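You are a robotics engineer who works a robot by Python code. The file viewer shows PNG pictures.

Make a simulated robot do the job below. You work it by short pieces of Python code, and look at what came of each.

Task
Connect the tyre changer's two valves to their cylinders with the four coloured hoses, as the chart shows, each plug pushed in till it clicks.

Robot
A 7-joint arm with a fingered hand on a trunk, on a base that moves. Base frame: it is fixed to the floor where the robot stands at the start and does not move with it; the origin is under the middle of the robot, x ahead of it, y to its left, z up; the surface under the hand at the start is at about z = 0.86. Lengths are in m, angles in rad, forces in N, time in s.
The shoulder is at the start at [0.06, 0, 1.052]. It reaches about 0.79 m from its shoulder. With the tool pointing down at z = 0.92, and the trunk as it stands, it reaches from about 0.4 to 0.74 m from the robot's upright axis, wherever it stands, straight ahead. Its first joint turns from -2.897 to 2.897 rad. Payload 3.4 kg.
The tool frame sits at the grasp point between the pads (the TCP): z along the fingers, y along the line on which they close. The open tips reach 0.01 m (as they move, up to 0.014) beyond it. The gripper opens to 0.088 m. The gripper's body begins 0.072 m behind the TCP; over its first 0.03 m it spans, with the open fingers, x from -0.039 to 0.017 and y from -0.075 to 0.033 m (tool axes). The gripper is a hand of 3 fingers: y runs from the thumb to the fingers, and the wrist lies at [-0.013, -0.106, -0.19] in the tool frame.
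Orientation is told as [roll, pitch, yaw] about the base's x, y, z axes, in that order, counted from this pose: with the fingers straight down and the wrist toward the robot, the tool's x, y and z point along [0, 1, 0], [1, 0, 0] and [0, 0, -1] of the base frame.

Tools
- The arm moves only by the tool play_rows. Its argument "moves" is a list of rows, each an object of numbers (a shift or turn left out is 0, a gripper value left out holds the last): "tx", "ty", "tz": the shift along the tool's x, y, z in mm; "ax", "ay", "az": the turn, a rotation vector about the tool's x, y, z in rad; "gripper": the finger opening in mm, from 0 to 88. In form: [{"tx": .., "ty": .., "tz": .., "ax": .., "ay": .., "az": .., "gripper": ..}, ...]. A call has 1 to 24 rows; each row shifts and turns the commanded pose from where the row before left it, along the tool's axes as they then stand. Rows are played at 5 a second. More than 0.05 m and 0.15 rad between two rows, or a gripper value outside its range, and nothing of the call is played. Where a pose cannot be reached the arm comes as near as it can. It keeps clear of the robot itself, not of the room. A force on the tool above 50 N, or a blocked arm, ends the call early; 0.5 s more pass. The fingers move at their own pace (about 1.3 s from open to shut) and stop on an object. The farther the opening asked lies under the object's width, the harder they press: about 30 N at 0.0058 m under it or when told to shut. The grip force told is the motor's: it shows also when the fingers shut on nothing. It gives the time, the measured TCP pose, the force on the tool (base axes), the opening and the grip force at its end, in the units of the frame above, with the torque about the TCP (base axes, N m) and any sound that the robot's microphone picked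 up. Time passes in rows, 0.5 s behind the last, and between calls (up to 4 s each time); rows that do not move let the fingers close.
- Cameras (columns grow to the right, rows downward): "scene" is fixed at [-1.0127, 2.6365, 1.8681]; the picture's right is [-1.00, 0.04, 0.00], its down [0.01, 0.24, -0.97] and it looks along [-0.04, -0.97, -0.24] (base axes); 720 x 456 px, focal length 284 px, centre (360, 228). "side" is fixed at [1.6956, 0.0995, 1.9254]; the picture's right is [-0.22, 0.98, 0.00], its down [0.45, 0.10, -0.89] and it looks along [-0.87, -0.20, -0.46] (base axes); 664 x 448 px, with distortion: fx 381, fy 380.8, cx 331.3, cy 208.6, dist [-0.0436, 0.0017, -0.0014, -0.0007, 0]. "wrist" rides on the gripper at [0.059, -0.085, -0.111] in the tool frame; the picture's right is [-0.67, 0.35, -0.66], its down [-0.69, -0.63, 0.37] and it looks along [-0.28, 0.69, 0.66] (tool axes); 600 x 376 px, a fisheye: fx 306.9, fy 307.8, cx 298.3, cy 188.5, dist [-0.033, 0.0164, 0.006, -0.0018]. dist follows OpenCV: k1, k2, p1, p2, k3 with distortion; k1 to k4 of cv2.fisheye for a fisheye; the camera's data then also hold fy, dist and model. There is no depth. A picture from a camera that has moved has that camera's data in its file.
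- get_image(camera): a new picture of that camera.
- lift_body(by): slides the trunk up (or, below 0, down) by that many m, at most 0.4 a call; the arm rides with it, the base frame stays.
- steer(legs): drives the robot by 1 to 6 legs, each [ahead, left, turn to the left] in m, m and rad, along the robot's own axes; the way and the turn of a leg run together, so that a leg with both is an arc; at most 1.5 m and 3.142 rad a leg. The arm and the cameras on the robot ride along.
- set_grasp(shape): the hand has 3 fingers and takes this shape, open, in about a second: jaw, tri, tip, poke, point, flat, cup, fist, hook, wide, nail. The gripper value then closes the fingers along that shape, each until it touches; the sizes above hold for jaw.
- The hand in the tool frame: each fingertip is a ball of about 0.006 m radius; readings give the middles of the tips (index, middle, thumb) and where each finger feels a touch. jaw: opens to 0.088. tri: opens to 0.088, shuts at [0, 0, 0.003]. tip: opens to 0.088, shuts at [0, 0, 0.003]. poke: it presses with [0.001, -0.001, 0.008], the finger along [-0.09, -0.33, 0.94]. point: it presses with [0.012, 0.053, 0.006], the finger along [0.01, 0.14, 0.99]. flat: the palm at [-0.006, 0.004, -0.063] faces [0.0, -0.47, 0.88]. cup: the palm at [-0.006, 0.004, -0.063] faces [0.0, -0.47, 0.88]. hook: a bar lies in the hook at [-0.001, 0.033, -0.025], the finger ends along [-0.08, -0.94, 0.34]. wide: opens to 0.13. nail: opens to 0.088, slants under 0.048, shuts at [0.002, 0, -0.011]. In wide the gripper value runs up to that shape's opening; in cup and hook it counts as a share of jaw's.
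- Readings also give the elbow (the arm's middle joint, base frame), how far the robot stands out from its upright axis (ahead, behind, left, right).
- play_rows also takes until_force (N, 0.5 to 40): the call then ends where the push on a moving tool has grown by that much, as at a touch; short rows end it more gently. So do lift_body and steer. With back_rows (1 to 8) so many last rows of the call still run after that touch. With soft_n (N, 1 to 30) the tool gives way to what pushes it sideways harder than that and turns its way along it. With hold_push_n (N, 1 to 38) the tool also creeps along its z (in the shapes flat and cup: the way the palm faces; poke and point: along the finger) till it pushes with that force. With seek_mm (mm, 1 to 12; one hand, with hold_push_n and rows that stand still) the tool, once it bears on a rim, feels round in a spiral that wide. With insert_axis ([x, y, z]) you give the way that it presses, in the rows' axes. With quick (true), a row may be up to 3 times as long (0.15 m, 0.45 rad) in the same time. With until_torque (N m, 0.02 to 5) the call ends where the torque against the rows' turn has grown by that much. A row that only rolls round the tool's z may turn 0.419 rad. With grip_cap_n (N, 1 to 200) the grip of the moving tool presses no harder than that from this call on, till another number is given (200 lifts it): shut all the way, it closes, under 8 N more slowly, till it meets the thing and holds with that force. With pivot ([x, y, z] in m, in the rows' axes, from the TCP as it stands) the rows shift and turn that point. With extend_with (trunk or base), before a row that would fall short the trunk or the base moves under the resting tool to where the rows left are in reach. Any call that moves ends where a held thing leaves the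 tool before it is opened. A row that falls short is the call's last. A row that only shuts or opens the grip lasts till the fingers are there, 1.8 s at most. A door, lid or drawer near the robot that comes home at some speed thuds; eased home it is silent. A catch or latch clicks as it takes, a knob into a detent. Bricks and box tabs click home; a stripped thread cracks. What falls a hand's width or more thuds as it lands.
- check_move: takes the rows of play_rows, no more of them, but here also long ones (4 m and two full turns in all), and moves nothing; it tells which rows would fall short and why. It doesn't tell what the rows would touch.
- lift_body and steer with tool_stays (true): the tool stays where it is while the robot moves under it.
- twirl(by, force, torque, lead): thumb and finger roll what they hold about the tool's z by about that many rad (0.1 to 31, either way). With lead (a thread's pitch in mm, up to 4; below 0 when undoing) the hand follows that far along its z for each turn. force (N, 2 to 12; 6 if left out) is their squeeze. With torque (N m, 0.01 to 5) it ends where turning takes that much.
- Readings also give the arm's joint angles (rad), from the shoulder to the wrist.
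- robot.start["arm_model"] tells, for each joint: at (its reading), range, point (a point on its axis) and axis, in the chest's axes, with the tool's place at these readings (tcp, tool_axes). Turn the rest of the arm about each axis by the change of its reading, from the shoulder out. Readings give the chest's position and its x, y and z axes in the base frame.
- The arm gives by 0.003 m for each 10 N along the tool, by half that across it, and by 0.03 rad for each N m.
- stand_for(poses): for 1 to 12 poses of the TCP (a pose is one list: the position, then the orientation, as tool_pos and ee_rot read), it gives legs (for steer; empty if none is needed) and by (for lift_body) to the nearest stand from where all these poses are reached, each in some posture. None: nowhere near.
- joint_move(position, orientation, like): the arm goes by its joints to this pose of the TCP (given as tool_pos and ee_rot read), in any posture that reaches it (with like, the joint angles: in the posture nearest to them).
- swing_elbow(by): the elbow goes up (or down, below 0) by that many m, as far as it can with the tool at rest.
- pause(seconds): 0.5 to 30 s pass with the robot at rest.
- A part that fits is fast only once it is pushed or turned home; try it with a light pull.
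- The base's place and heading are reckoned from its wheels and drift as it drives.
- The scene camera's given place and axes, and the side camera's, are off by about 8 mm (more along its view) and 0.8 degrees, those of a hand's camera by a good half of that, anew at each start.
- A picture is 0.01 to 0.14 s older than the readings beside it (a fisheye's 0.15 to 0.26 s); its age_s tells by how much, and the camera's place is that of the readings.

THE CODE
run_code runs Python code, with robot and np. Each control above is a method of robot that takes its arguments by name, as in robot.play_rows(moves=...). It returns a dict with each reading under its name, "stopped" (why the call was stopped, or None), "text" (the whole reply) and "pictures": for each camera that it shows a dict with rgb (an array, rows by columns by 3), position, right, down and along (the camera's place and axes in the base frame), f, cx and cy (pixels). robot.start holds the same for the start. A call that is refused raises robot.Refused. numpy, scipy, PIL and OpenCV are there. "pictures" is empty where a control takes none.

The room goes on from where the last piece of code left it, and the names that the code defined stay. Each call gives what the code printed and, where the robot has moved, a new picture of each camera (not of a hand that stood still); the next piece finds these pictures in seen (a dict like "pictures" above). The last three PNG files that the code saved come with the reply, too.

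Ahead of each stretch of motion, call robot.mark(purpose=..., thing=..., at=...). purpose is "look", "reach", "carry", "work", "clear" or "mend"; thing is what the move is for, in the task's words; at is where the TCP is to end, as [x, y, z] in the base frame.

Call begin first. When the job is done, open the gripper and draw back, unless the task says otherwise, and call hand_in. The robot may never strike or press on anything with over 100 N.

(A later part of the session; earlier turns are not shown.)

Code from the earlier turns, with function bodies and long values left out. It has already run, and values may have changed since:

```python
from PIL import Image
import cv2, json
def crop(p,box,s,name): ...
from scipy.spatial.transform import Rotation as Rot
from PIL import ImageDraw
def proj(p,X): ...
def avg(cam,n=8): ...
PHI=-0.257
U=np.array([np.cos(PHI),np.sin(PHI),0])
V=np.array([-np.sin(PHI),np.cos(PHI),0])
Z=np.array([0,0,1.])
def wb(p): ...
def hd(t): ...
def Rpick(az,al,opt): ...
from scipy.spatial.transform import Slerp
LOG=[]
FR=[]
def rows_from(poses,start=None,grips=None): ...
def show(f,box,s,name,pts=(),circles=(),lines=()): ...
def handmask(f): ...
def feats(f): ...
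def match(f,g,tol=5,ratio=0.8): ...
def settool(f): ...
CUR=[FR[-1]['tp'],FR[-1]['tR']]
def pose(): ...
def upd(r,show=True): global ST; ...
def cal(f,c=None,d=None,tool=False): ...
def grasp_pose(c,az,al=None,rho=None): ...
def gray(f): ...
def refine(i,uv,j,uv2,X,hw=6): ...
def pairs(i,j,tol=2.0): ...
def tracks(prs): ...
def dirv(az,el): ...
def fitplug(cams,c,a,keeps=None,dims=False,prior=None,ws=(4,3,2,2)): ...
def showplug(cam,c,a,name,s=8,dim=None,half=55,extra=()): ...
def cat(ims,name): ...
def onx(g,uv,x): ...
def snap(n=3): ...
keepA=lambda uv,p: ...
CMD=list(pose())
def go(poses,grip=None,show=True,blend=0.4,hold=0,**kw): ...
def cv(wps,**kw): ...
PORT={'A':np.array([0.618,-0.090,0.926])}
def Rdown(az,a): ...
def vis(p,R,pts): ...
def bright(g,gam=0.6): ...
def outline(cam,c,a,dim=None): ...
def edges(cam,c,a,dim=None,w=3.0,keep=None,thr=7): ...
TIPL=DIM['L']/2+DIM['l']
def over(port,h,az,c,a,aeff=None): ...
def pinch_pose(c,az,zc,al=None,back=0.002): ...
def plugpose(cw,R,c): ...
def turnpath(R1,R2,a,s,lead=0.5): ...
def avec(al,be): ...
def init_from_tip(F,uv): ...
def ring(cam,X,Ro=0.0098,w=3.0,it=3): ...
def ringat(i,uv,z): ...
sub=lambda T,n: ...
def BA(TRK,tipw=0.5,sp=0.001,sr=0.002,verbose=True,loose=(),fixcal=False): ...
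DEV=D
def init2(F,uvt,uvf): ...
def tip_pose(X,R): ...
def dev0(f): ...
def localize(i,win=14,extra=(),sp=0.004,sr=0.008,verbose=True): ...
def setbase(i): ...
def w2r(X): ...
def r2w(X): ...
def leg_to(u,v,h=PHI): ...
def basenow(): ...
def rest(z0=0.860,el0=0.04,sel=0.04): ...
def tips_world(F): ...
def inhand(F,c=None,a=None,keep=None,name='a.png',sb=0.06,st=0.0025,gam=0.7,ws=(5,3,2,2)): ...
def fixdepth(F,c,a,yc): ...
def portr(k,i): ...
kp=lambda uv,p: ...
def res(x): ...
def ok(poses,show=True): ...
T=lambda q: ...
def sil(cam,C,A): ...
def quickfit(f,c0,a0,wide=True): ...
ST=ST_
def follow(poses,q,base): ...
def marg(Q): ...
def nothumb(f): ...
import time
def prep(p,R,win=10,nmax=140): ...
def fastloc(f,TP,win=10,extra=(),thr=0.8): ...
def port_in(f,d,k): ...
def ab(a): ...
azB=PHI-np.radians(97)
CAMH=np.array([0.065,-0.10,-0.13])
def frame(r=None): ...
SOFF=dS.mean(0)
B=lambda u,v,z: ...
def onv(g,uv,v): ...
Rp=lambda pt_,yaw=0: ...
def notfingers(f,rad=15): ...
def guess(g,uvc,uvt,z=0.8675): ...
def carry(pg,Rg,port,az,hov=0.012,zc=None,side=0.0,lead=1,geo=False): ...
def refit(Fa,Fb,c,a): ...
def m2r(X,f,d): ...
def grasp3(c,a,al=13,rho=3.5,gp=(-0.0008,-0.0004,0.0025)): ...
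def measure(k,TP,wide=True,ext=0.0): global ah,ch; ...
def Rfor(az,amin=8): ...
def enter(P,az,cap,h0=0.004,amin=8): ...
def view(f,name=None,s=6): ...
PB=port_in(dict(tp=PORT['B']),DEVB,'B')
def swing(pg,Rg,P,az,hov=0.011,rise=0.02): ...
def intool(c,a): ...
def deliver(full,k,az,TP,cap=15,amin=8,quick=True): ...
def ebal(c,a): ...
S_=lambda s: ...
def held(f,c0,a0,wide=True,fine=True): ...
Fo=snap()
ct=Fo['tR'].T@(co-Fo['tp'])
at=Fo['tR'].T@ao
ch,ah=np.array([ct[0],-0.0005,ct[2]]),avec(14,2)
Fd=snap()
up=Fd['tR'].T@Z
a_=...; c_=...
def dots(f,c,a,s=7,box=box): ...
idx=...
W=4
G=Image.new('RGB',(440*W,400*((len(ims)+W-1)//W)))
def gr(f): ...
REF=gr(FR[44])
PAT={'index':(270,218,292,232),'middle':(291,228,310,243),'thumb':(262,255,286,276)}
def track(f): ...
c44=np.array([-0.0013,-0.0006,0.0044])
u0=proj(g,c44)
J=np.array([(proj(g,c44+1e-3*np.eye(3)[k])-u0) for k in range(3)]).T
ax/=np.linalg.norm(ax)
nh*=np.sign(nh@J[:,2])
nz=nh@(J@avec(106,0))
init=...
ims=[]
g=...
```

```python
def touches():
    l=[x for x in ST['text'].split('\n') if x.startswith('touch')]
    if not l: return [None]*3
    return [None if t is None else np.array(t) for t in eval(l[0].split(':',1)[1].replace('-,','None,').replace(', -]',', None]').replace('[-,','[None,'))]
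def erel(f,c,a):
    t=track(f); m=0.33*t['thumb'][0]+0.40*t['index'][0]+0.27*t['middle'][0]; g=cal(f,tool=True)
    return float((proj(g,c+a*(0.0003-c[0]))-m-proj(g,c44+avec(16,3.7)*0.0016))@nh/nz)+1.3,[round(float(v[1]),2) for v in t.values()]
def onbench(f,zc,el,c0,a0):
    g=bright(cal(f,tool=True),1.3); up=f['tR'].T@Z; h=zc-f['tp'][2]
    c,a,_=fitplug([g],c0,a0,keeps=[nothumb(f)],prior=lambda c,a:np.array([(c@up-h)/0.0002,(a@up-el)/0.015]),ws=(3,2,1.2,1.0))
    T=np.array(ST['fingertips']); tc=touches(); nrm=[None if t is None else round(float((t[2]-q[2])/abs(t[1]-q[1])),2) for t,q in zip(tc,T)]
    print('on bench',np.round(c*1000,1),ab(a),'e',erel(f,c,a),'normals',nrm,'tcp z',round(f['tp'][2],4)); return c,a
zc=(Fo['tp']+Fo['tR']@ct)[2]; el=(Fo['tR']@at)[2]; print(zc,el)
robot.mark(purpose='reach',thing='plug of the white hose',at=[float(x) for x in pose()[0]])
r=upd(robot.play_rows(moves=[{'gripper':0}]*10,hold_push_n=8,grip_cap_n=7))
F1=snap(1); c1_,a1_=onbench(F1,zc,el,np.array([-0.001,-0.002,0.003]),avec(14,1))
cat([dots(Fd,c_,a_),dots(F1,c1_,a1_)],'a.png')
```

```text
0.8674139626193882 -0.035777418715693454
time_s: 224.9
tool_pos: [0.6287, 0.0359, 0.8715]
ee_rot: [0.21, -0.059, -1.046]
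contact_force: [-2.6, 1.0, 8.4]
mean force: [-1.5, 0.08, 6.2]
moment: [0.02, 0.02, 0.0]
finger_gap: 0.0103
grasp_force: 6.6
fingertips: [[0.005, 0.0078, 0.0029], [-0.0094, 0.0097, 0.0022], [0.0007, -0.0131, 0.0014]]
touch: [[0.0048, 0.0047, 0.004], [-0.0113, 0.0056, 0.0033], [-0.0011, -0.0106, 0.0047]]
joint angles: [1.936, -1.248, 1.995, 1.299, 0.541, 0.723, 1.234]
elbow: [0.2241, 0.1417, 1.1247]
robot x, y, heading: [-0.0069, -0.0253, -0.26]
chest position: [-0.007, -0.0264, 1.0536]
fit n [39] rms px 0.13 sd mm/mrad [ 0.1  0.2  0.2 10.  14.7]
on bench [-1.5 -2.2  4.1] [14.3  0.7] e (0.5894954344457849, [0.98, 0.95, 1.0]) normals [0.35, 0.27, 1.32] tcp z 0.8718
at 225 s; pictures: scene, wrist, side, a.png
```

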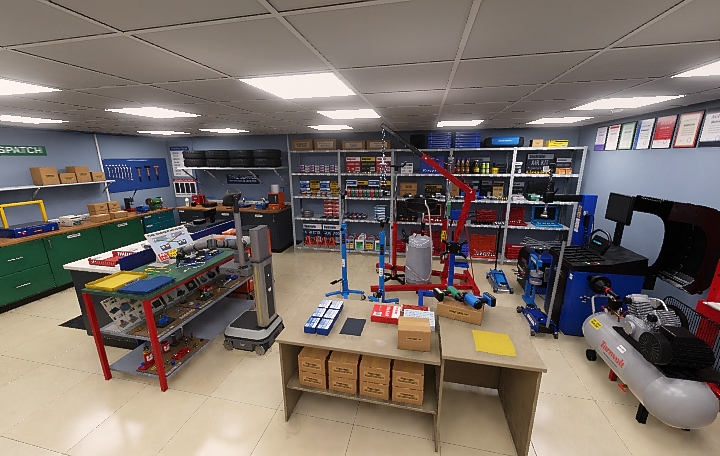

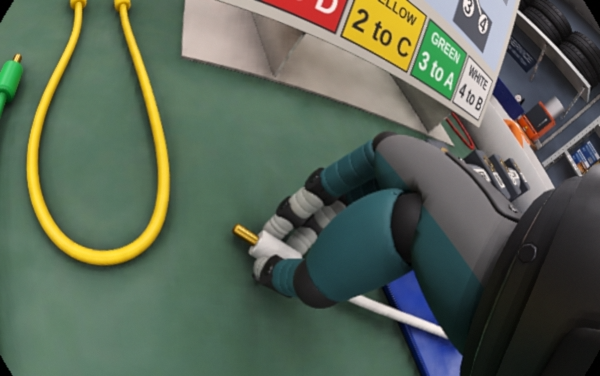

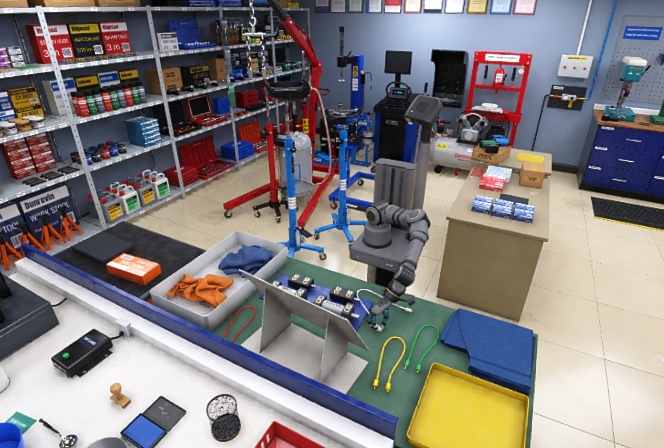

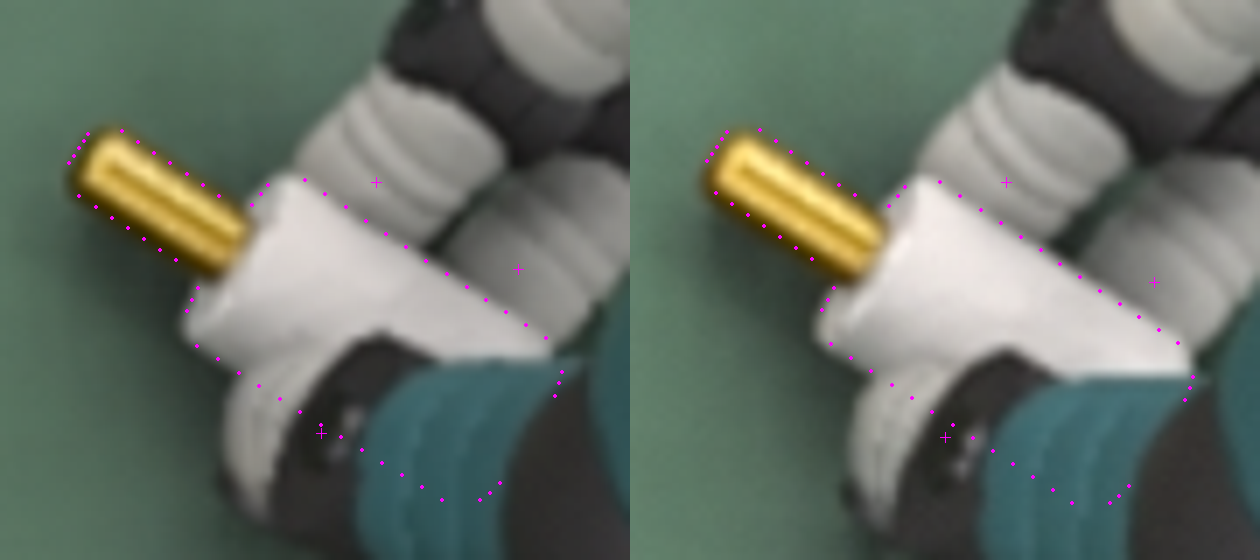

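```python
def ymeas():
    T=np.array(ST['fingertips']); tc=touches(); y=0.5*T[2,1]+0.3*T[0,1]+0.2*T[1,1]
    if tc[2] is not None and tc[0] is not None:
        yf=tc[0][1] if tc[1] is None else 0.6*tc[0][1]+0.4*tc[1][1]; y=0.5*y+0.25*(yf+tc[2][1])
    return y-0.0005
def held(f,c0,a0,wide=True,fine=True):
    ym=ymeas(); y=ym if abs(ym-c0[1])>0.0016 else 0.55*ym+0.45*c0[1]; c0=np.array([c0[0],y,c0[2]])
    c,a,Q,s,br=quickfit(f,c0,a0,wide); c2,a2=c,a
    if fine:
        g=bright(cal(f,tool=True),0.8)
        c2,a2,_=fitplug([g],c,a,keeps=[nothumb(f)],prior=lambda c_,a_:np.r_[(c_[1]-y)/0.00025,(a_[1]-a0[1])/0.03,(c_-c)/0.0015,(a_-a)/0.08],ws=(2,))
    return c2,a2,(np.round(Q,1),round(float(s),1),round(float(br),2),round(ym*1000,1))
def lower(P,az,cap,hs,amin=8,uf=5,back=True):
    R=Rfor(az,amin); ps=[tip_pose(P+Z*h,R) for h in hs]
    if back: ps.append((ps[-1][0]+Z*0.003,R))
    rows=rows_from(ps,tuple(CMD),[0]*len(ps))
    if back: r=robot.play_rows(moves=rows,grip_cap_n=cap,until_force=uf,back_rows=1)
    else: r=robot.play_rows(moves=rows,grip_cap_n=cap,until_force=uf)
    upd(r,False); p,R_=pose(); CMD[:]=[p,R_] if r['stopped'] else list(ps[-1])
    dep=(P-p-R_@(ch+ah*TIPL))[2]+(0.003 if back else 0); print('t',r['time_s'],'depth',round(dep*1000,1),r['contact_force'],r['stopped'],r['grasp_force'],[l for l in r['text'].split('\n') if l.startswith(('sound','touch'))]); return r,dep
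def push(P,cap=20,uf=22,extra=0.010):
    p,R=CMD; dep=(P-p-R@(ch+ah*TIPL))[2]; n=int(np.ceil((0.013+extra-dep)/0.0035))
    return go([(p-Z*0.0035*(k+1),R) for k in range(n)],grip=0,grip_cap_n=cap,until_force=uf)
def deliver(full,k,az,TP,cap=13,amin=8):
    shots=[]; r=go(full,grip=0,hold=1,grip_cap_n=cap,blend=0.8,quick=True)
    if r['stopped']: return shots,None,None
    f,P,tip,good=measure(k,TP,ext=0.3); shots.append(f); dep=None
    if good and (np.linalg.norm((tip-P)[:2])>0.009 or Rot.from_matrix(Rfor(az,amin)@f['tR'].T).magnitude()>0.148):
        go(cv([tip_pose(P+Z*0.007,Rfor(az,amin))],step=0.012,astep=0.14,ease=False),grip=0,grip_cap_n=cap,blend=0.8,show=False)
        f,P,tip,good=measure(k,TP,False,0.3); shots.append(f)
    if good:
        los=(P-f['position'])*[1,1,0]; los/=np.linalg.norm(los)
        for t,(sh,hs) in enumerate(((0,(0.004,0.001,-0.002,-0.005,-0.008)),(0.0022,(0.003,0.0,-0.003,-0.006,-0.008)),(-0.0022,(0.003,0.0,-0.003,-0.006,-0.008)))):
            r,dep=lower(P+los*sh,az,cap,hs,amin)
            if 'left the tool' in (r['stopped'] or ''): break
            if dep>0.0035:
                P=P+los*sh; r=push(P); break
        f=frame(); f['fit']=(ch,ah,P); shots.append(f)
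    return shots,P,dep
ch=np.array([-0.0013,-0.0022,0.0039]); ah=avec(14.2,1.0)
p,R=pose(); CMD[:]=[p,R]
full=cv(carry(p,R,PB,azB,hov=0.011,geo=True,zc=0.99),step=0.055,astep=0.19); TP=prep(*full[-1])[::2]
print(len(full),len(TP),ok(full))
for p_,R_ in full: print(np.round(wb(p_+R_@(ch+ah*TIPL)),3),np.round(wb(p_+R_@CAMH),3))
```

```text
11 130 True
[0.615 0.21  0.892] [0.548 0.294 1.031]
[0.615 0.207 0.928] [0.553 0.307 1.059]
[0.615 0.19  0.954] [0.558 0.305 1.074]
[0.616 0.161 0.969] [0.561 0.29  1.076]
[0.618 0.125 0.974] [0.564 0.265 1.065]
[0.62  0.084 0.971] [0.565 0.234 1.046]
[0.622 0.043 0.969] [0.564 0.199 1.026]
[0.624 0.005 0.967] [0.561 0.165 1.005]
[ 0.625 -0.026  0.961] [0.555 0.134 0.981]
[ 0.624 -0.047  0.947] [0.548 0.112 0.95 ]
[ 0.624 -0.052  0.938] [0.543 0.104 0.933]
at 225 s; pictures: scene, wrist, side
```

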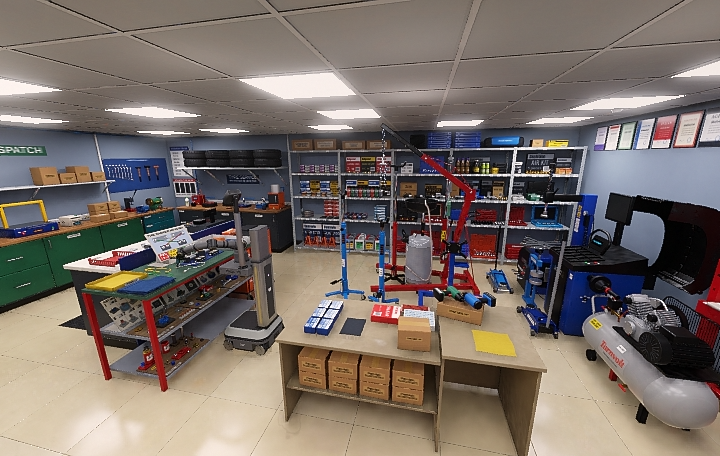

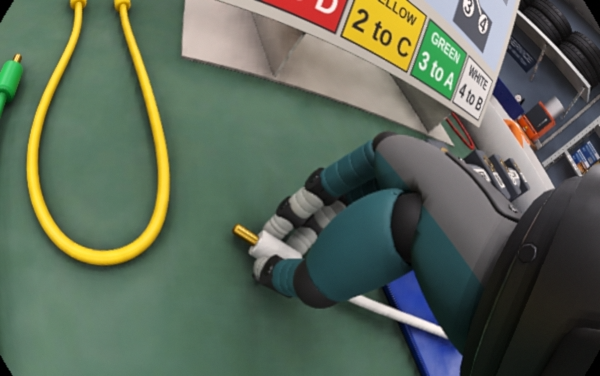

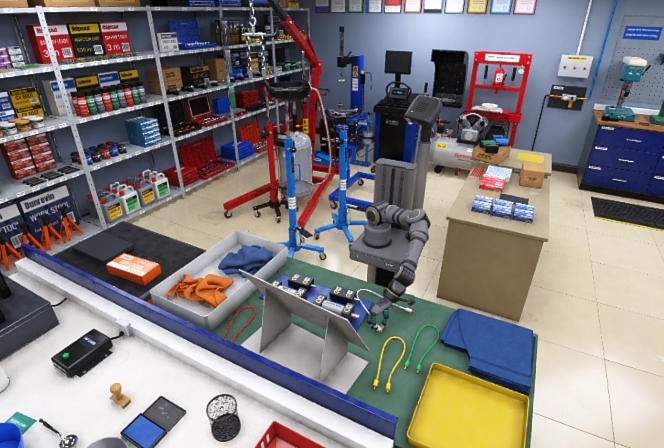

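```python
import copy
def dry(fn,fr):
    global robot,ST,ch,ah
    real=robot; keep=(dict(ST),list(CMD),len(FR),len(LOG),list(CUR),ch.copy(),ah.copy(),dict(DEV))
    class M:
        def play_rows(s,moves,**kw):
            lim=3 if kw.get('quick') else 1
            for m in moves:
                assert np.linalg.norm([m.get(k,0) for k in('tx','ty','tz')])<=50*lim and np.linalg.norm([m.get(k,0) for k in('ax','ay','az')])<=0.15*lim,m
            assert 1<=len(moves)<=24; print('  rows',len(moves),kw,np.round([moves[0][k] for k in('tx','ty','tz','ax','ay','az')],3)); return {**fr['st'],'stopped':None,'pictures':{}}
        def get_image(s,camera): return {'pictures':{'wrist':{k:v for k,v in fr.items() if k not in('tp','tR','st','fit')}}}
        def mark(s,**k): pass
    robot=M()
    try: t=time.time(); fn(); print('dry ok',round(time.time()-t,2))
    finally:
        robot=real; ST=keep[0]; CMD[:]=keep[1]; del FR[keep[2]:]; del LOG[keep[3]:]; CUR[:]=keep[4]; ch,ah=keep[5],keep[6]; DEV.clear(); DEV.update(keep[7])
def t1():
    s,P,dep=deliver(full,'B',azB,TP); push(P); cat([view(f,s=4) for f in s],'a.png')
dry(t1,FR[45])
```

```text
rows 12 {'grip_cap_n': 13, 'quick': True} [  5.275   1.538 -24.475  -0.      0.      0.   ]
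time_s: 130.7
contact_force: [-0.7, 0.7, 0.4]
mean force: [0.21, -0.21, -0.41]
moment: [0.01, -0.01, -0.01]
finger_gap: 0.0071
grasp_force: 16.6
fingertips: [[0.0043, 0.009, 0.0025], [-0.0089, 0.0096, 0.0027], [0.0005, -0.0098, 0.0031]]
touch: [[0.0046, 0.006, 0.0041], [-0.009, 0.0061, 0.0044], [-0.0003, -0.007, 0.004]]
joint angles: [2.194, -1.375, 1.909, 1.196, -0.171, 0.815, 0.216]
elbow: [0.2706, 0.0954, 1.0944]
at [ 0.5923 -0.2065  0.9624] off mm [-1.2 -0.5  0.2] rot [0.052 0.014 0.007]
fit n [35] rms px 0.3 sd mm/mrad [ 0.1  0.2  0.4 18.  30. ]
held [-2.2 -1.3  6.5] [10.8  0.5] (array([-1.2,  0. ,  2. ]), 29.9, 1.0, np.float64(-0.9)) | loc 119 [ 0.5  1.2 -0.1 -1.   0.4  3.9] | tip-port [-1.3 -0.7 11.2] axis [-0.     0.11  -0.994] good True
  rows 6 {'grip_cap_n': 13, 'until_force': 5, 'back_rows': 1} [ 8.816e+00 -1.300e-02 -1.826e+00  2.000e-03 -1.110e-01  3.700e-02]
t 130.7 depth -8.3 [-0.7, 0.7, 0.4] None 16.6 ['touch: [[0.0046, 0.006, 0.0041], [-0.009, 0.0061, 0.0044], [-0.0003, -0.007, 0.004]]']
  rows 6 {'grip_cap_n': 13, 'until_force': 5, 'back_rows': 1} [-8.2    1.192  0.422  0.     0.     0.   ]
t 130.7 depth -8.3 [-0.7, 0.7, 0.4] None 16.6 ['touch: [[0.0046, 0.006, 0.0041], [-0.009, 0.0061, 0.0044], [-0.0003, -0.007, 0.004]]']
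  rows 6 {'grip_cap_n': 13, 'until_force': 5, 'back_rows': 1} [-7.249 -2.551 -4.93   0.     0.     0.   ]
t 130.7 depth -8.3 [-0.7, 0.7, 0.4] None 16.6 ['touch: [[0.0046, 0.006, 0.0041], [-0.009, 0.0061, 0.0044], [-0.0003, -0.007, 0.004]]']
  rows 6 {'grip_cap_n': 20, 'until_force': 22} [3.449 0.024 0.596 0.    0.    0.   ]
time_s: 130.7
contact_force: [-0.7, 0.7, 0.4]
mean force: [0.21, -0.21, -0.41]
moment: [0.01, -0.01, -0.01]
finger_gap: 0.0071
grasp_force: 16.6
fingertips: [[0.0043, 0.009, 0.0025], [-0.0089, 0.0096, 0.0027], [0.0005, -0.0098, 0.0031]]
touch: [[0.0046, 0.006, 0.0041], [-0.009, 0.0061, 0.0044], [-0.0003, -0.007, 0.004]]
joint angles: [2.194, -1.375, 1.909, 1.196, -0.171, 0.815, 0.216]
elbow: [0.2706, 0.0954, 1.0944]
at [ 0.5923 -0.2065  0.9624] off mm [-0.9 -6.3 38. ] rot [ 0.127 -0.004  0.009]
dry ok 0.48
at 225 s; pictures: a.png
```

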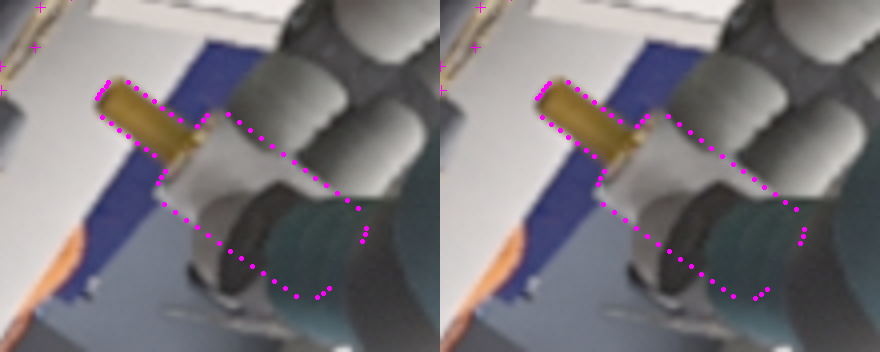

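```python
def lower(P,az,cap,hs,amin=8,uf=5,up=False):
    R=Rfor(az,amin); ps=([(CMD[0]+Z*0.003,CMD[1])] if up else [])+[tip_pose(P+Z*h,R) for h in hs]
    r=robot.play_rows(moves=rows_from(ps,tuple(CMD),[0]*len(ps)),grip_cap_n=cap,until_force=uf)
    upd(r,False); p,R_=pose(); CMD[:]=[p,R_] if r['stopped'] else list(ps[-1])
    dep=(P-p-R_@(ch+ah*TIPL))[2]; print('t',r['time_s'],'depth',round(dep*1000,1),r['contact_force'],r['stopped'],r['grasp_force'],[l for l in r['text'].split('\n') if l.startswith(('sound','touch'))]); return r,dep
def deliver(full,k,az,TP,cap=13,amin=8):
    shots=[]; r=go(full,grip=0,hold=1,grip_cap_n=cap,blend=0.8,quick=True)
    if r['stopped']: return shots,None,None
    f,P,tip,good=measure(k,TP,ext=0.3); shots.append(f); dep=None
    if good and (np.linalg.norm((tip-P)[:2])>0.009 or Rot.from_matrix(Rfor(az,amin)@CMD[1].T).magnitude()>0.145):
        go(cv([tip_pose(P+Z*0.007,Rfor(az,amin))],step=0.012,astep=0.14,ease=False),grip=0,grip_cap_n=cap,blend=0.8,show=False)
        f,P,tip,good=measure(k,TP,False,0.3); shots.append(f)
        if Rot.from_matrix(Rfor(az,amin)@CMD[1].T).magnitude()>0.145: good=False
    if good:
        los=(P-f['position'])*[1,1,0]; los/=np.linalg.norm(los)
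        for t,(sh,hs) in enumerate(((0,(0.004,0.001,-0.002,-0.005,-0.008)),(0.0022,(0.002,-0.001,-0.004,-0.008)),(-0.0022,(0.002,-0.001,-0.004,-0.008)))):
            r,dep=lower(P+los*sh,az,cap,hs,amin,up=t>0)
            f=frame(); f['fit']=(ch,ah,P); shots.append(f)
            if 'left the tool' in (r['stopped'] or ''): break
            if dep>0.0035:
                P=P+los*sh; r=push(P); f=frame(); f['fit']=(ch,ah,P); shots.append(f); break
    return shots,P,dep
import io,contextlib
with contextlib.redirect_stdout(io.StringIO()) as buf: dry(t1,FR[45])
print(buf.getvalue().split('\n')[-2])
up=pose()[1].T@Z*1.8
r=upd(robot.play_rows(moves=[{'tx':up[0],'ty':up[1],'tz':up[2],'gripper':0},{'gripper':0}],grip_cap_n=13))
Fc=frame(); ch,ah=onbench(Fc,zc,el,ch,ah); Fc['fit']=(ch,ah,PORT['B']); p,R=pose(); CMD[:]=[p-Z*0.0006,R]
robot.mark(purpose='carry',thing='plug of the white hose to port B',at=[float(x) for x in full[-1][0]-Z*0.024])
shots,P,dep=deliver(full,'B',azB,TP)
ims=[view(f,s=4) for f in [Fc]+shots]; cat(ims[:3],'a.png')
if len(ims)>3: cat(ims[3:],'b.png')
```

```text
dry ok 0.59
time_s: 225.4
tool_pos: [0.6291, 0.0357, 0.8719]
ee_rot: [0.211, -0.056, -1.05]
contact_force: [-1.3, -1.0, 4.3]
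moment: [0.0, 0.03, 0.0]
finger_gap: 0.0091
grasp_force: 13.5
fingertips: [[0.006, 0.0091, 0.004], [-0.0086, 0.0097, 0.0033], [0.0, -0.0116, 0.0012]]
touch: [[0.0048, 0.0056, 0.0038], [-0.01, 0.0064, 0.0053], [0.0003, -0.0091, 0.0035]]
joint angles: [1.936, -1.246, 1.993, 1.297, 0.541, 0.724, 1.234]
elbow: [0.224, 0.141, 1.1243]
robot x, y, heading: [-0.0069, -0.0253, -0.26]
chest position: [-0.0065, -0.0264, 1.0535]
fit n [38] rms px 0.14 sd mm/mrad [ 0.1  0.2  0.2 10.2 14.8]
on bench [-1.4 -2.5  3.8] [14.1  0.7] e (0.5150451347955468, [0.93, 0.92, 1.0]) normals [-0.06, 0.61, 0.92] tcp z 0.8715
time_s: 227.4
contact_force: [-0.5, 1.1, -0.1]
moment: [0.0, -0.02, -0.01]
finger_gap: 0.0
grasp_force: 7.9
fingertips: [[0.005, 0.0015, 0.0034], [-0.0094, 0.0039, 0.003], [-0.0018, -0.0054, 0.0029]]
joint angles: [2.145, -1.243, 1.852, 0.983, 0.192, 1.131, 0.55]
elbow: [0.2572, 0.1014, 1.1294]
stopped in row 8: the held thing left the tool; the commanded pose is now the measured one
at [ 0.6103 -0.0876  0.9892] off mm [ 16.7 118.4  27. ] rot [ 0.514 -0.491 -0.228]
at 227 s; pictures: scene, wrist, side, a.png
```

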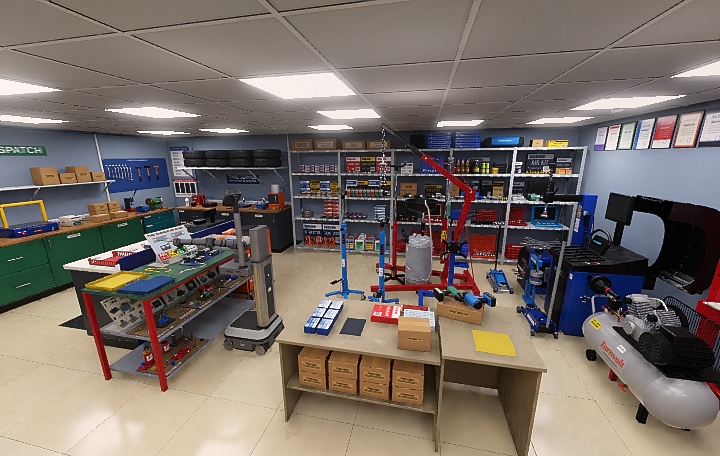

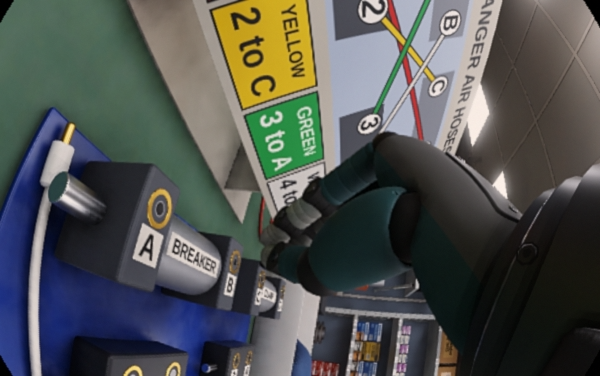

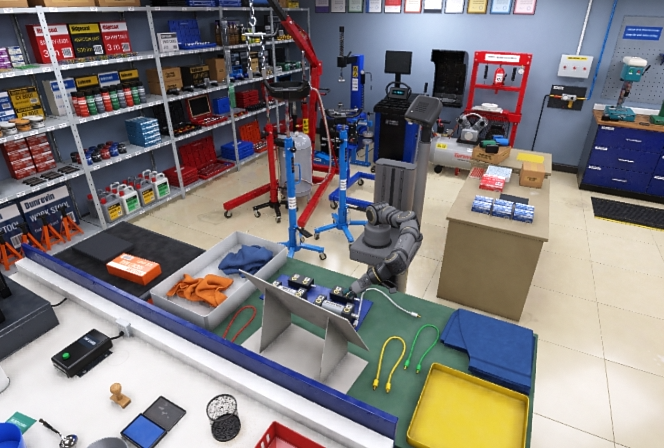

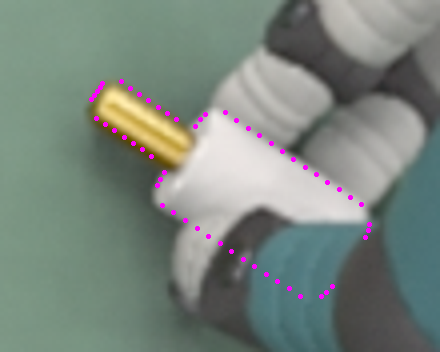

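```python
seenl=set()
for l in LOG:
    key=(l.get('shape'),round(l.get('finger_gap',0),3))
    if l.get('shape')!='jaw' and key not in seenl:
        seenl.add(key); print(l['time_s'],key,l.get('grasp_force'),np.round(np.array(l['fingertips'])*1000,1).tolist())
idx=[k for k,f in enumerate(FR) if f.get('st',{}).get('shape') in ('nail','tip')]; print([(k,FR[k]['st']['shape'],FR[k]['st']['time_s'],FR[k]['st']['finger_gap']) for k in idx])
ims=[]
for k in idx[-12:]:
    im=crop(bright(FR[k],0.7),(180,110,460,350),2,'x.png').resize((420,360)); ImageDraw.Draw(im).text((3,3),'%d %s t=%.1f'%(k,FR[k]['st']['shape'],FR[k]['st']['time_s']),fill=(255,0,0)); ims.append(im)
W=4; G=Image.new('RGB',(420*W,360*((len(ims)+W-1)//W)))
for n_,im in enumerate(ims): G.paste(im,(420*(n_%W),360*(n_//W)))
import os; os.remove('x.png'); G.save('a.png')
```

```text
11.3 ('nail', 0.084) 0.1 [[0.0, 49.0, 2.4], [-7.5, -3.8, -36.4], [0.4, -49.9, 1.7]]
13.2 ('nail', 0.022) 0.0 [[1.9, 15.9, -10.9], [-8.7, -2.6, -39.3], [1.9, -17.5, -13.0]]
14.3 ('nail', 0.021) 0.0 [[2.0, 17.3, -10.0], [-8.7, -2.6, -39.3], [1.4, -17.8, -11.4]]
15.2 ('tip', 0.085) 0.1 [[-0.3, 47.6, 2.4], [-8.7, -2.6, -39.3], [1.3, -49.0, 1.8]]
17.0 ('tip', 0.021) 0.1 [[-0.4, 17.1, 3.4], [-6.6, -2.9, -39.5], [0.2, -17.3, 2.6]]
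19.7 ('tip', 0.009) 5.3 [[1.6, 8.9, 2.9], [-7.0, -2.8, -42.1], [0.9, -12.3, 1.8]]
21.4 ('tip', 0.01) 6.7 [[0.6, 9.0, 3.6], [-7.3, -1.1, -48.6], [0.9, -12.3, 1.8]]
29.3 ('tip', 0.0) 7.5 [[1.2, 5.2, 4.0], [-7.2, -3.3, -40.1], [-0.6, -6.5, 2.9]]
33.5 ('nail', 0.085) 0.2 [[-0.3, 46.9, 3.3], [-7.0, -2.9, -38.9], [0.6, -50.2, 1.7]]
35.3 ('nail', 0.025) 0.0 [[1.5, 17.7, -10.9], [-6.1, -3.6, -39.4], [1.4, -19.1, -10.5]]
40.3 ('nail', 0.024) 0.0 [[1.8, 18.1, -10.8], [-8.0, -3.5, -38.6], [1.4, -19.1, -10.5]]
41.6 ('nail', 0.026) 0.1 [[0.1, 19.2, -10.3], [-8.0, -3.5, -38.6], [1.4, -19.1, -10.5]]
43.8 ('nail', 0.009) 5.4 [[3.3, 7.6, -10.5], [-6.9, -3.2, -44.7], [2.6, -12.9, -12.1]]
45.8 ('nail', 0.008) 13.6 [[3.8, 8.2, -11.4], [-7.3, -2.0, -49.2], [1.8, -12.3, -13.3]]
51.3 ('nail', 0.0) 20.9 [[3.5, 0.6, -11.9], [-7.1, -2.2, -50.5], [2.9, -6.7, -11.2]]
65.7 ('nail', 0.028) 0.1 [[1.0, 19.3, -9.8], [-7.4, -3.1, -38.0], [0.6, -20.9, -12.2]]
[(5, 'nail', 11.3, 0.0836), (6, 'nail', 13.2, 0.0222), (7, 'nail', 13.2, 0.0222), (8, 'tip', 17.0, 0.0205), (9, 'tip', 18.6, 0.0215), (10, 'tip', 19.7, 0.0093), (11, 'tip', 21.4, 0.0096), (12, 'tip', 25.3, 0.0091), (13, 'tip', 25.3, 0.0091), (14, 'tip', 29.3, 0.0), (15, 'nail', 33.5, 0.0854), (16, 'nail', 35.3, 0.0254), (17, 'nail', 37.2, 0.025), (18, 'nail', 39.0, 0.0255), (19, 'nail', 40.3, 0.0241), (20, 'nail', 43.8, 0.0094), (21, 'nail', 45.8, 0.0081), (22, 'nail', 49.5, 0.0079), (23, 'nail', 51.3, 0.0), (24, 'nail', 51.3, 0.0), (25, 'nail', 55.4, 0.0), (26, 'nail', 59.6, 0.0)]
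at 227 s; pictures: a.png
```

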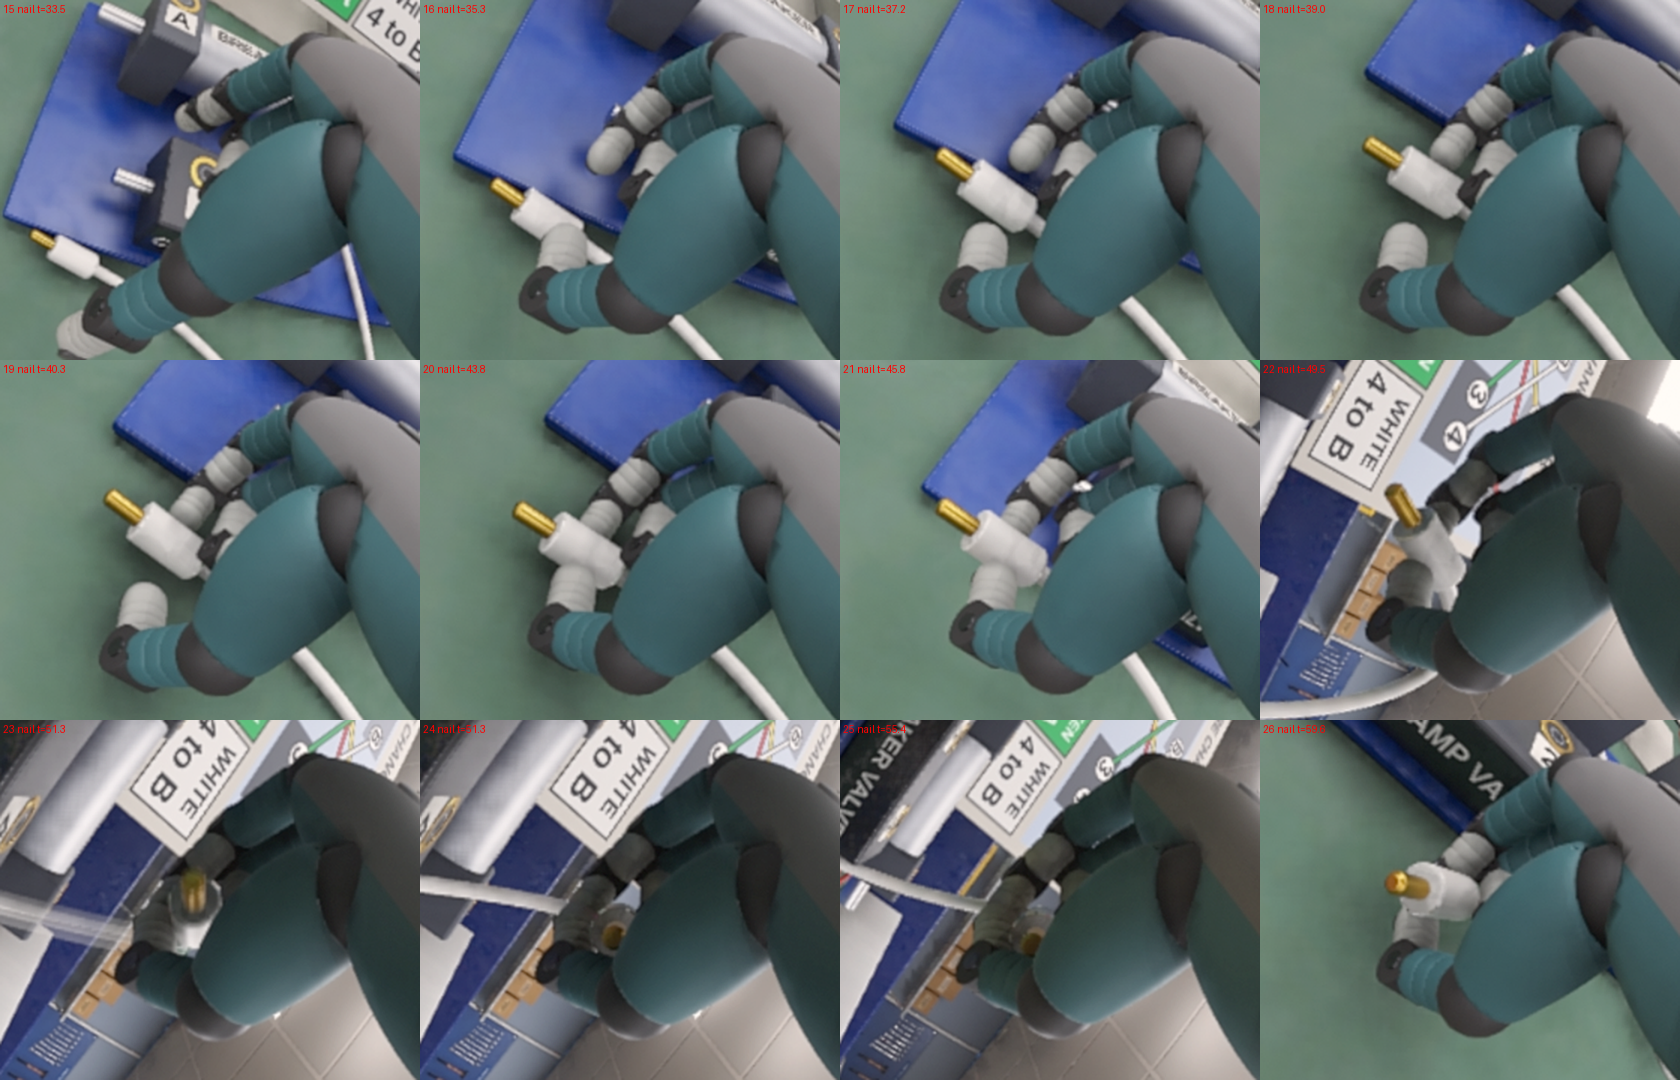

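```python
S=avg('side',8); S2=dict(S); S2['cx']+=SOFF[0]; S2['cy']+=SOFF[1]
def topb(cam,z,ur,vr,res,name):
    us=np.arange(ur[1],ur[0],-res); vs=np.arange(vr[1],vr[0],-res); UU,VV=np.meshgrid(us,vs,indexing='ij')
    uv=proj(cam,UU[...,None]*U+VV[...,None]*V+z*Z).astype(np.float32); im=Image.fromarray(cv2.remap(cam['rgb'],uv[...,0],uv[...,1],cv2.INTER_CUBIC)); d=ImageDraw.Draw(im,'RGBA')
    for u in np.arange(np.ceil(ur[0]/.05)*.05,ur[1],.05): r=(ur[1]-u)/res; d.line([(0,r),(im.width,r)],fill=(255,255,255,60)); d.text((2,r),'%.2f'%u,fill=(255,255,0))
    for v in np.arange(np.ceil(vr[0]/.05)*.05,vr[1],.05): c=(vr[1]-v)/res; d.line([(c,0),(c,im.height)],fill=(255,255,255,60)); d.text((c,2),'%.2f'%v,fill=(255,255,0))
    if name: im.save(name)
    return im
topb(S2,0.865,(0.3,0.9),(-0.1,0.45),0.0006,'a.png')
for l in LOG:
    if l.get('shape')=='nail' and 58<l['time_s']<118: print(l['time_s'],l['tool_pos'],l['finger_gap'],l['contact_force'])
```

```text
59.6 [0.3991, -0.1242, 0.8671] 0.0 [0.1, -0.6, 0.0]
65.7 [0.3984, -0.1236, 0.9173] 0.0283 [0.2, 1.0, -0.5]
at 227 s; pictures: a.png
```

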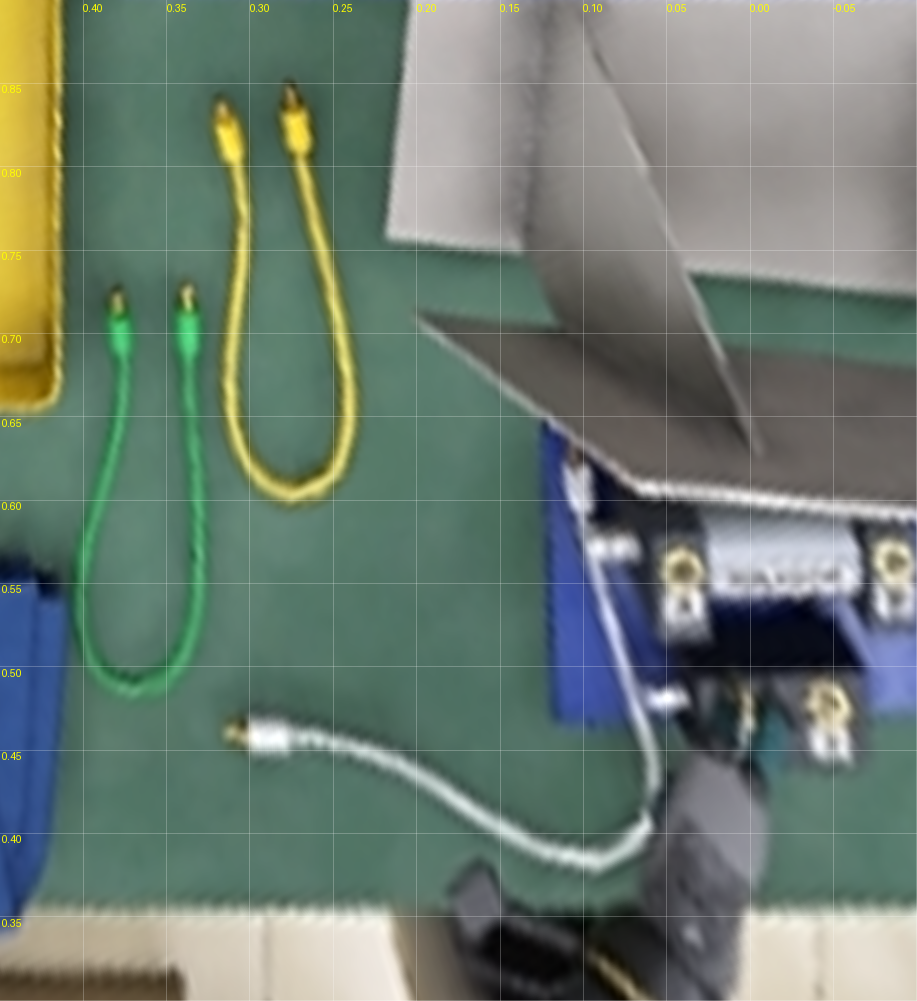

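```python
for l in LOG:
    if l.get('shape')=='nail' and l['time_s']<47 or 95<l['time_s']<118:
        print(l['time_s'],l['shape'],l['tool_pos'],l['ee_rot'],l['finger_gap'],l['contact_force'],[x for x in l['text'].split('\n') if x.startswith(('touch','stopped'))])
```

```text
11.3 nail [0.5016, 0.1458, 0.9004] [0.606, 0.003, -0.396] 0.0836 [1.1, -0.3, 0.2] []
13.2 nail [0.5031, 0.1493, 0.8853] [0.609, 0.003, -0.201] 0.0222 [0.2, 0.3, 0.2] []
14.3 nail [0.4981, 0.145, 0.8972] [0.669, 0.0, -0.367] 0.0212 [0.1, -0.6, 0.6] []
33.5 nail [0.4547, -0.0393, 0.9627] [0.261, 0.003, -0.476] 0.0854 [0.0, 0.3, 0.0] []
35.3 nail [0.4641, -0.0408, 0.8845] [0.264, 0.002, -0.385] 0.0254 [-0.6, -0.6, -0.6] []
37.2 nail [0.4621, -0.0384, 0.8653] [0.264, -0.002, -0.378] 0.025 [-0.3, 2.6, 0.4] ['touch: [-, [-0.0141, 0.0284, -0.0429], -]', "stopped in row 7: the force on the tool changed by as much as was asked; the commanded pose now lies on the row's line, as far along as the tool got"]
39.0 nail [0.4377, -0.0299, 0.8604] [0.262, -0.001, -0.265] 0.0255 [-1.2, -0.4, 0.5] []
40.3 nail [0.4397, -0.032, 0.8574] [0.26, -0.004, -0.217] 0.0241 [-2.1, 0.9, 1.2] ['touch: [[-0.001, 0.0347, -0.0134], -, -]', "stopped in row 4: the force on the tool changed by as much as was asked; the commanded pose now lies on the row's line, as far along as the tool got"]
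41.6 nail [0.4375, -0.0292, 0.8567] [0.266, 0.002, -0.207] 0.0258 [0.1, 0.1, 0.6] ['touch: [-, [-0.0061, 0.0064, -0.019], -]']
43.8 nail [0.4351, -0.0292, 0.8557] [0.268, 0.002, -0.207] 0.0094 [-0.3, 0.7, 2.2] ['touch: [[0.0027, 0.0063, -0.0114], -, [0.0034, -0.0094, -0.0119]]']
45.8 nail [0.4354, -0.0289, 0.904] [0.264, 0.002, -0.207] 0.0081 [0.1, 0.0, 0.8] ['touch: [[0.0035, 0.0049, -0.0105], -, [0.0026, -0.0075, -0.0139]]']
101.4 jaw [0.4476, -0.3489, 0.9376] [-1.284, -0.069, 0.455] 0.0 [0.0, -0.7, -0.9] ['stopped in row 2: the held thing left the tool; the commanded pose is now the measured one']
110.1 jaw [0.3694, -0.1991, 0.8866] [0.004, 0.002, -0.226] 0.0 [-0.2, 0.9, -0.7] []
113.8 jaw [0.4935, 0.0631, 0.8778] [-0.002, 0.003, -0.373] 0.0 [-0.4, -0.5, -0.6] []
117.6 jaw [0.5221, 0.0714, 0.9169] [0.002, 0.006, -0.224] 0.0435 [-0.2, 0.4, 0.2] []
at 227 s; pictures: none, as the robot has not moved
```

```python
ph=B(0.41,0.15,0.895); Rn=Rpick(PHI+np.radians(64),0,2)
robot.mark(purpose='mend',thing='white hose',at=[float(x) for x in B(0.41,0.15,0.856)])
r=upd(robot.set_grasp(shape='nail'),False); CMD[:]=list(pose()); p,R=CMD
S_=lambda s: Slerp([0,1],Rot.from_matrix([R,Rn]))(s).as_matrix()
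path=cv([(p*0.5+ph*0.5+Z*0.04,S_(0.6)),(ph+Z*0.02,Rn),(ph,Rn)],step=0.035,astep=0.125); print(len(path),ok(path+[(ph-Z*0.04,Rn)]))
r=go(path,grip=22,hold=2,grip_cap_n=200)
F=snap(); ia=len(FR)-1; crop(bright(F,0.8),(0,0,600,376),2,'a.png'); topb(cal(F,d=dev0(F)),0.8635,(0.34,0.6),(0.02,0.34),0.0003,'b.png')
```

```text
9 True
time_s: 231.4
contact_force: [0.4, 0.1, 0.6]
mean force: [0.0, 0.04, -0.19]
moment: [0.0, -0.02, -0.01]
finger_gap: 0.022
grasp_force: 0.1
fingertips: [[0.002, 0.0171, -0.0096], [-0.0067, -0.0024, -0.0389], [0.003, -0.0174, -0.0107]]
joint angles: [1.257, -0.82, 1.775, 2.168, 0.457, 0.496, 0.803]
elbow: [0.0758, 0.1559, 1.2266]
at [0.4357 0.0406 0.8955] off mm [0.1 0.6 0.5] rot [0.001 0.001 0.003]
at 231 s; pictures: scene, wrist, side, a.png, b.png
```

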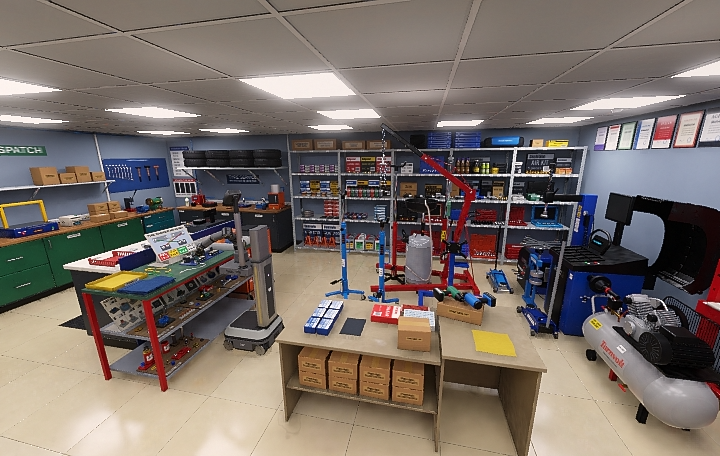

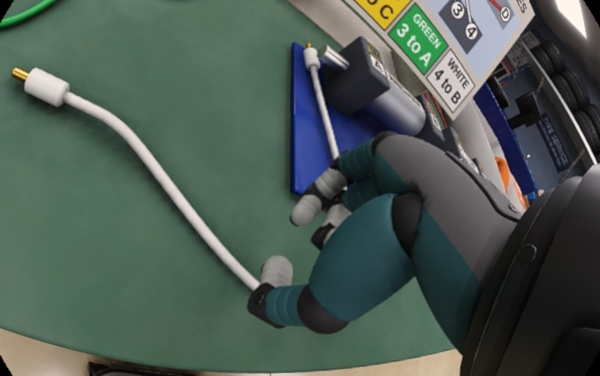

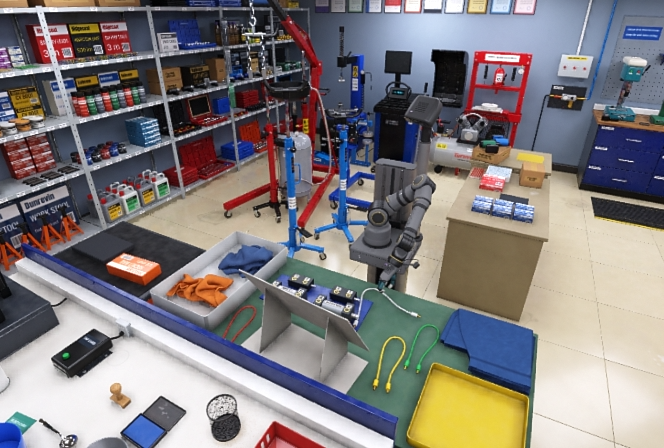

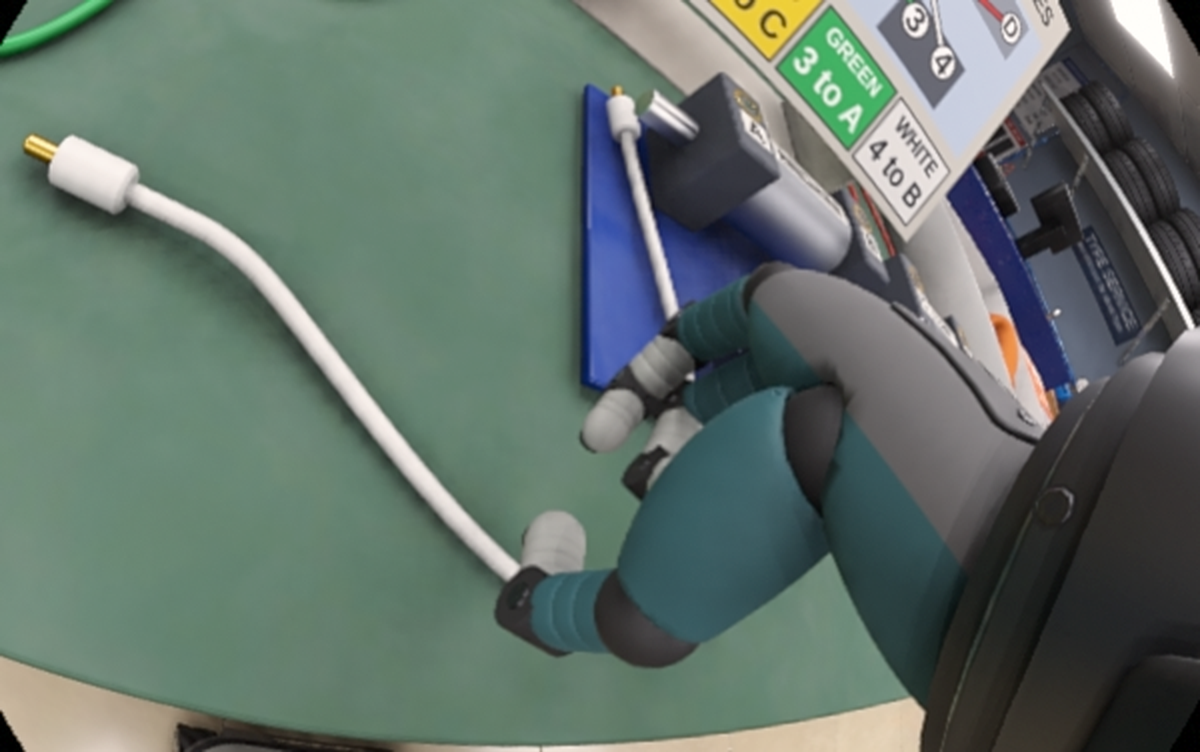

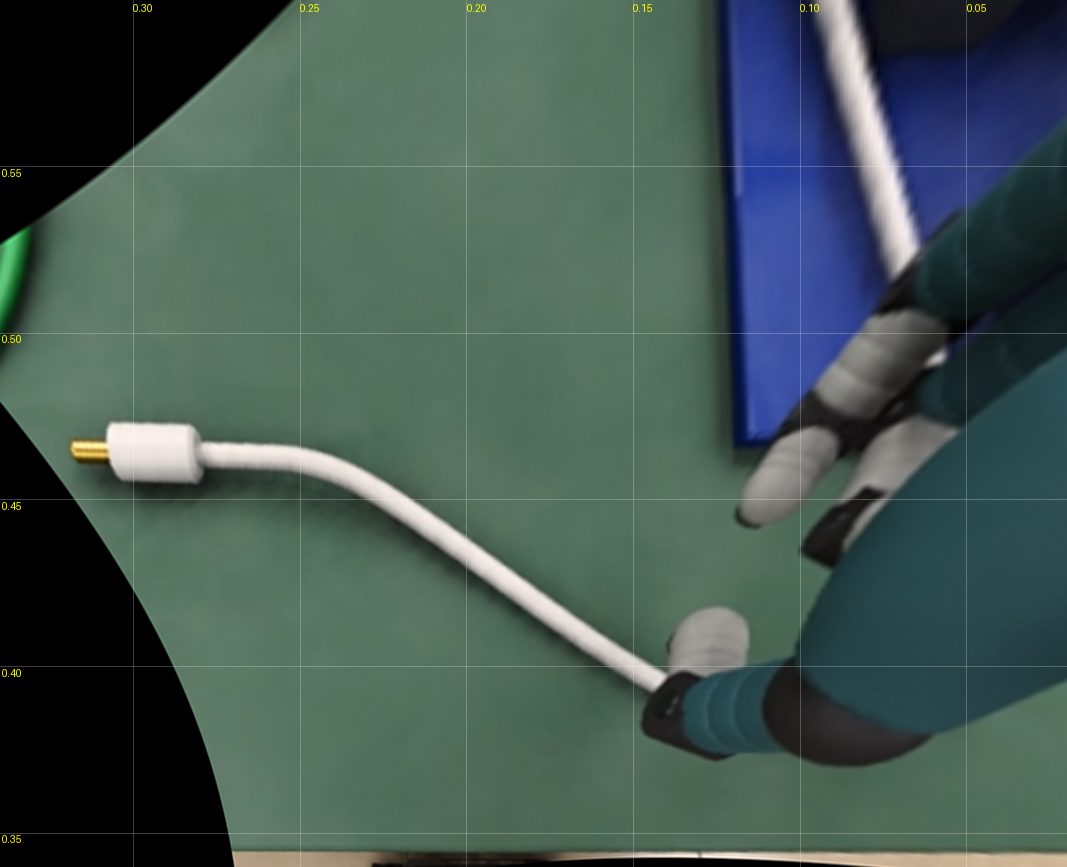

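```python
FA=F; TPx=prep(F['tp'],F['tR']); d,n,sd=fastloc(F,TPx,thr=0.85); DEV[ia]=d; print(n,np.round(d*1000,1),sd); ga=cal(F,d=d)
for z in (0.868,0.88):
    cQ,aQ,_=fitplug([ga],*guess(ga,(47,87),(13,72),z),ws=(6,4,3,2,2)); print(np.round(wb(cQ),4),np.round(wb(aQ),3))
showplug(ga,cQ,aQ,'a.png',s=7,half=45)
S2=dict(S); S2['cx']+=SOFF[0]; S2['cy']+=SOFF[1]; print(np.round(proj(S2,cQ),1)); crop(S,(395,298,425,322),30,'b.png')
```

```text
284 [-0.3  1.7  0.8 -0.7 -0.1  2.8] [0.0008698  0.00041146 0.00051932 0.00096039 0.00132919 0.00178555]
fit n [57] rms px 0.28 sd mm/mrad [ 0.4  0.1  0.6 11.4 15.7]
[0.4633 0.2932 0.8662] [0.01  0.999 0.038]
fit n [57] rms px 0.28 sd mm/mrad [ 0.4  0.1  0.6 11.4 15.7]
[0.4633 0.2932 0.8662] [0.01  0.999 0.038]
[414.6 314.7]
at 231 s; pictures: a.png, b.png
```

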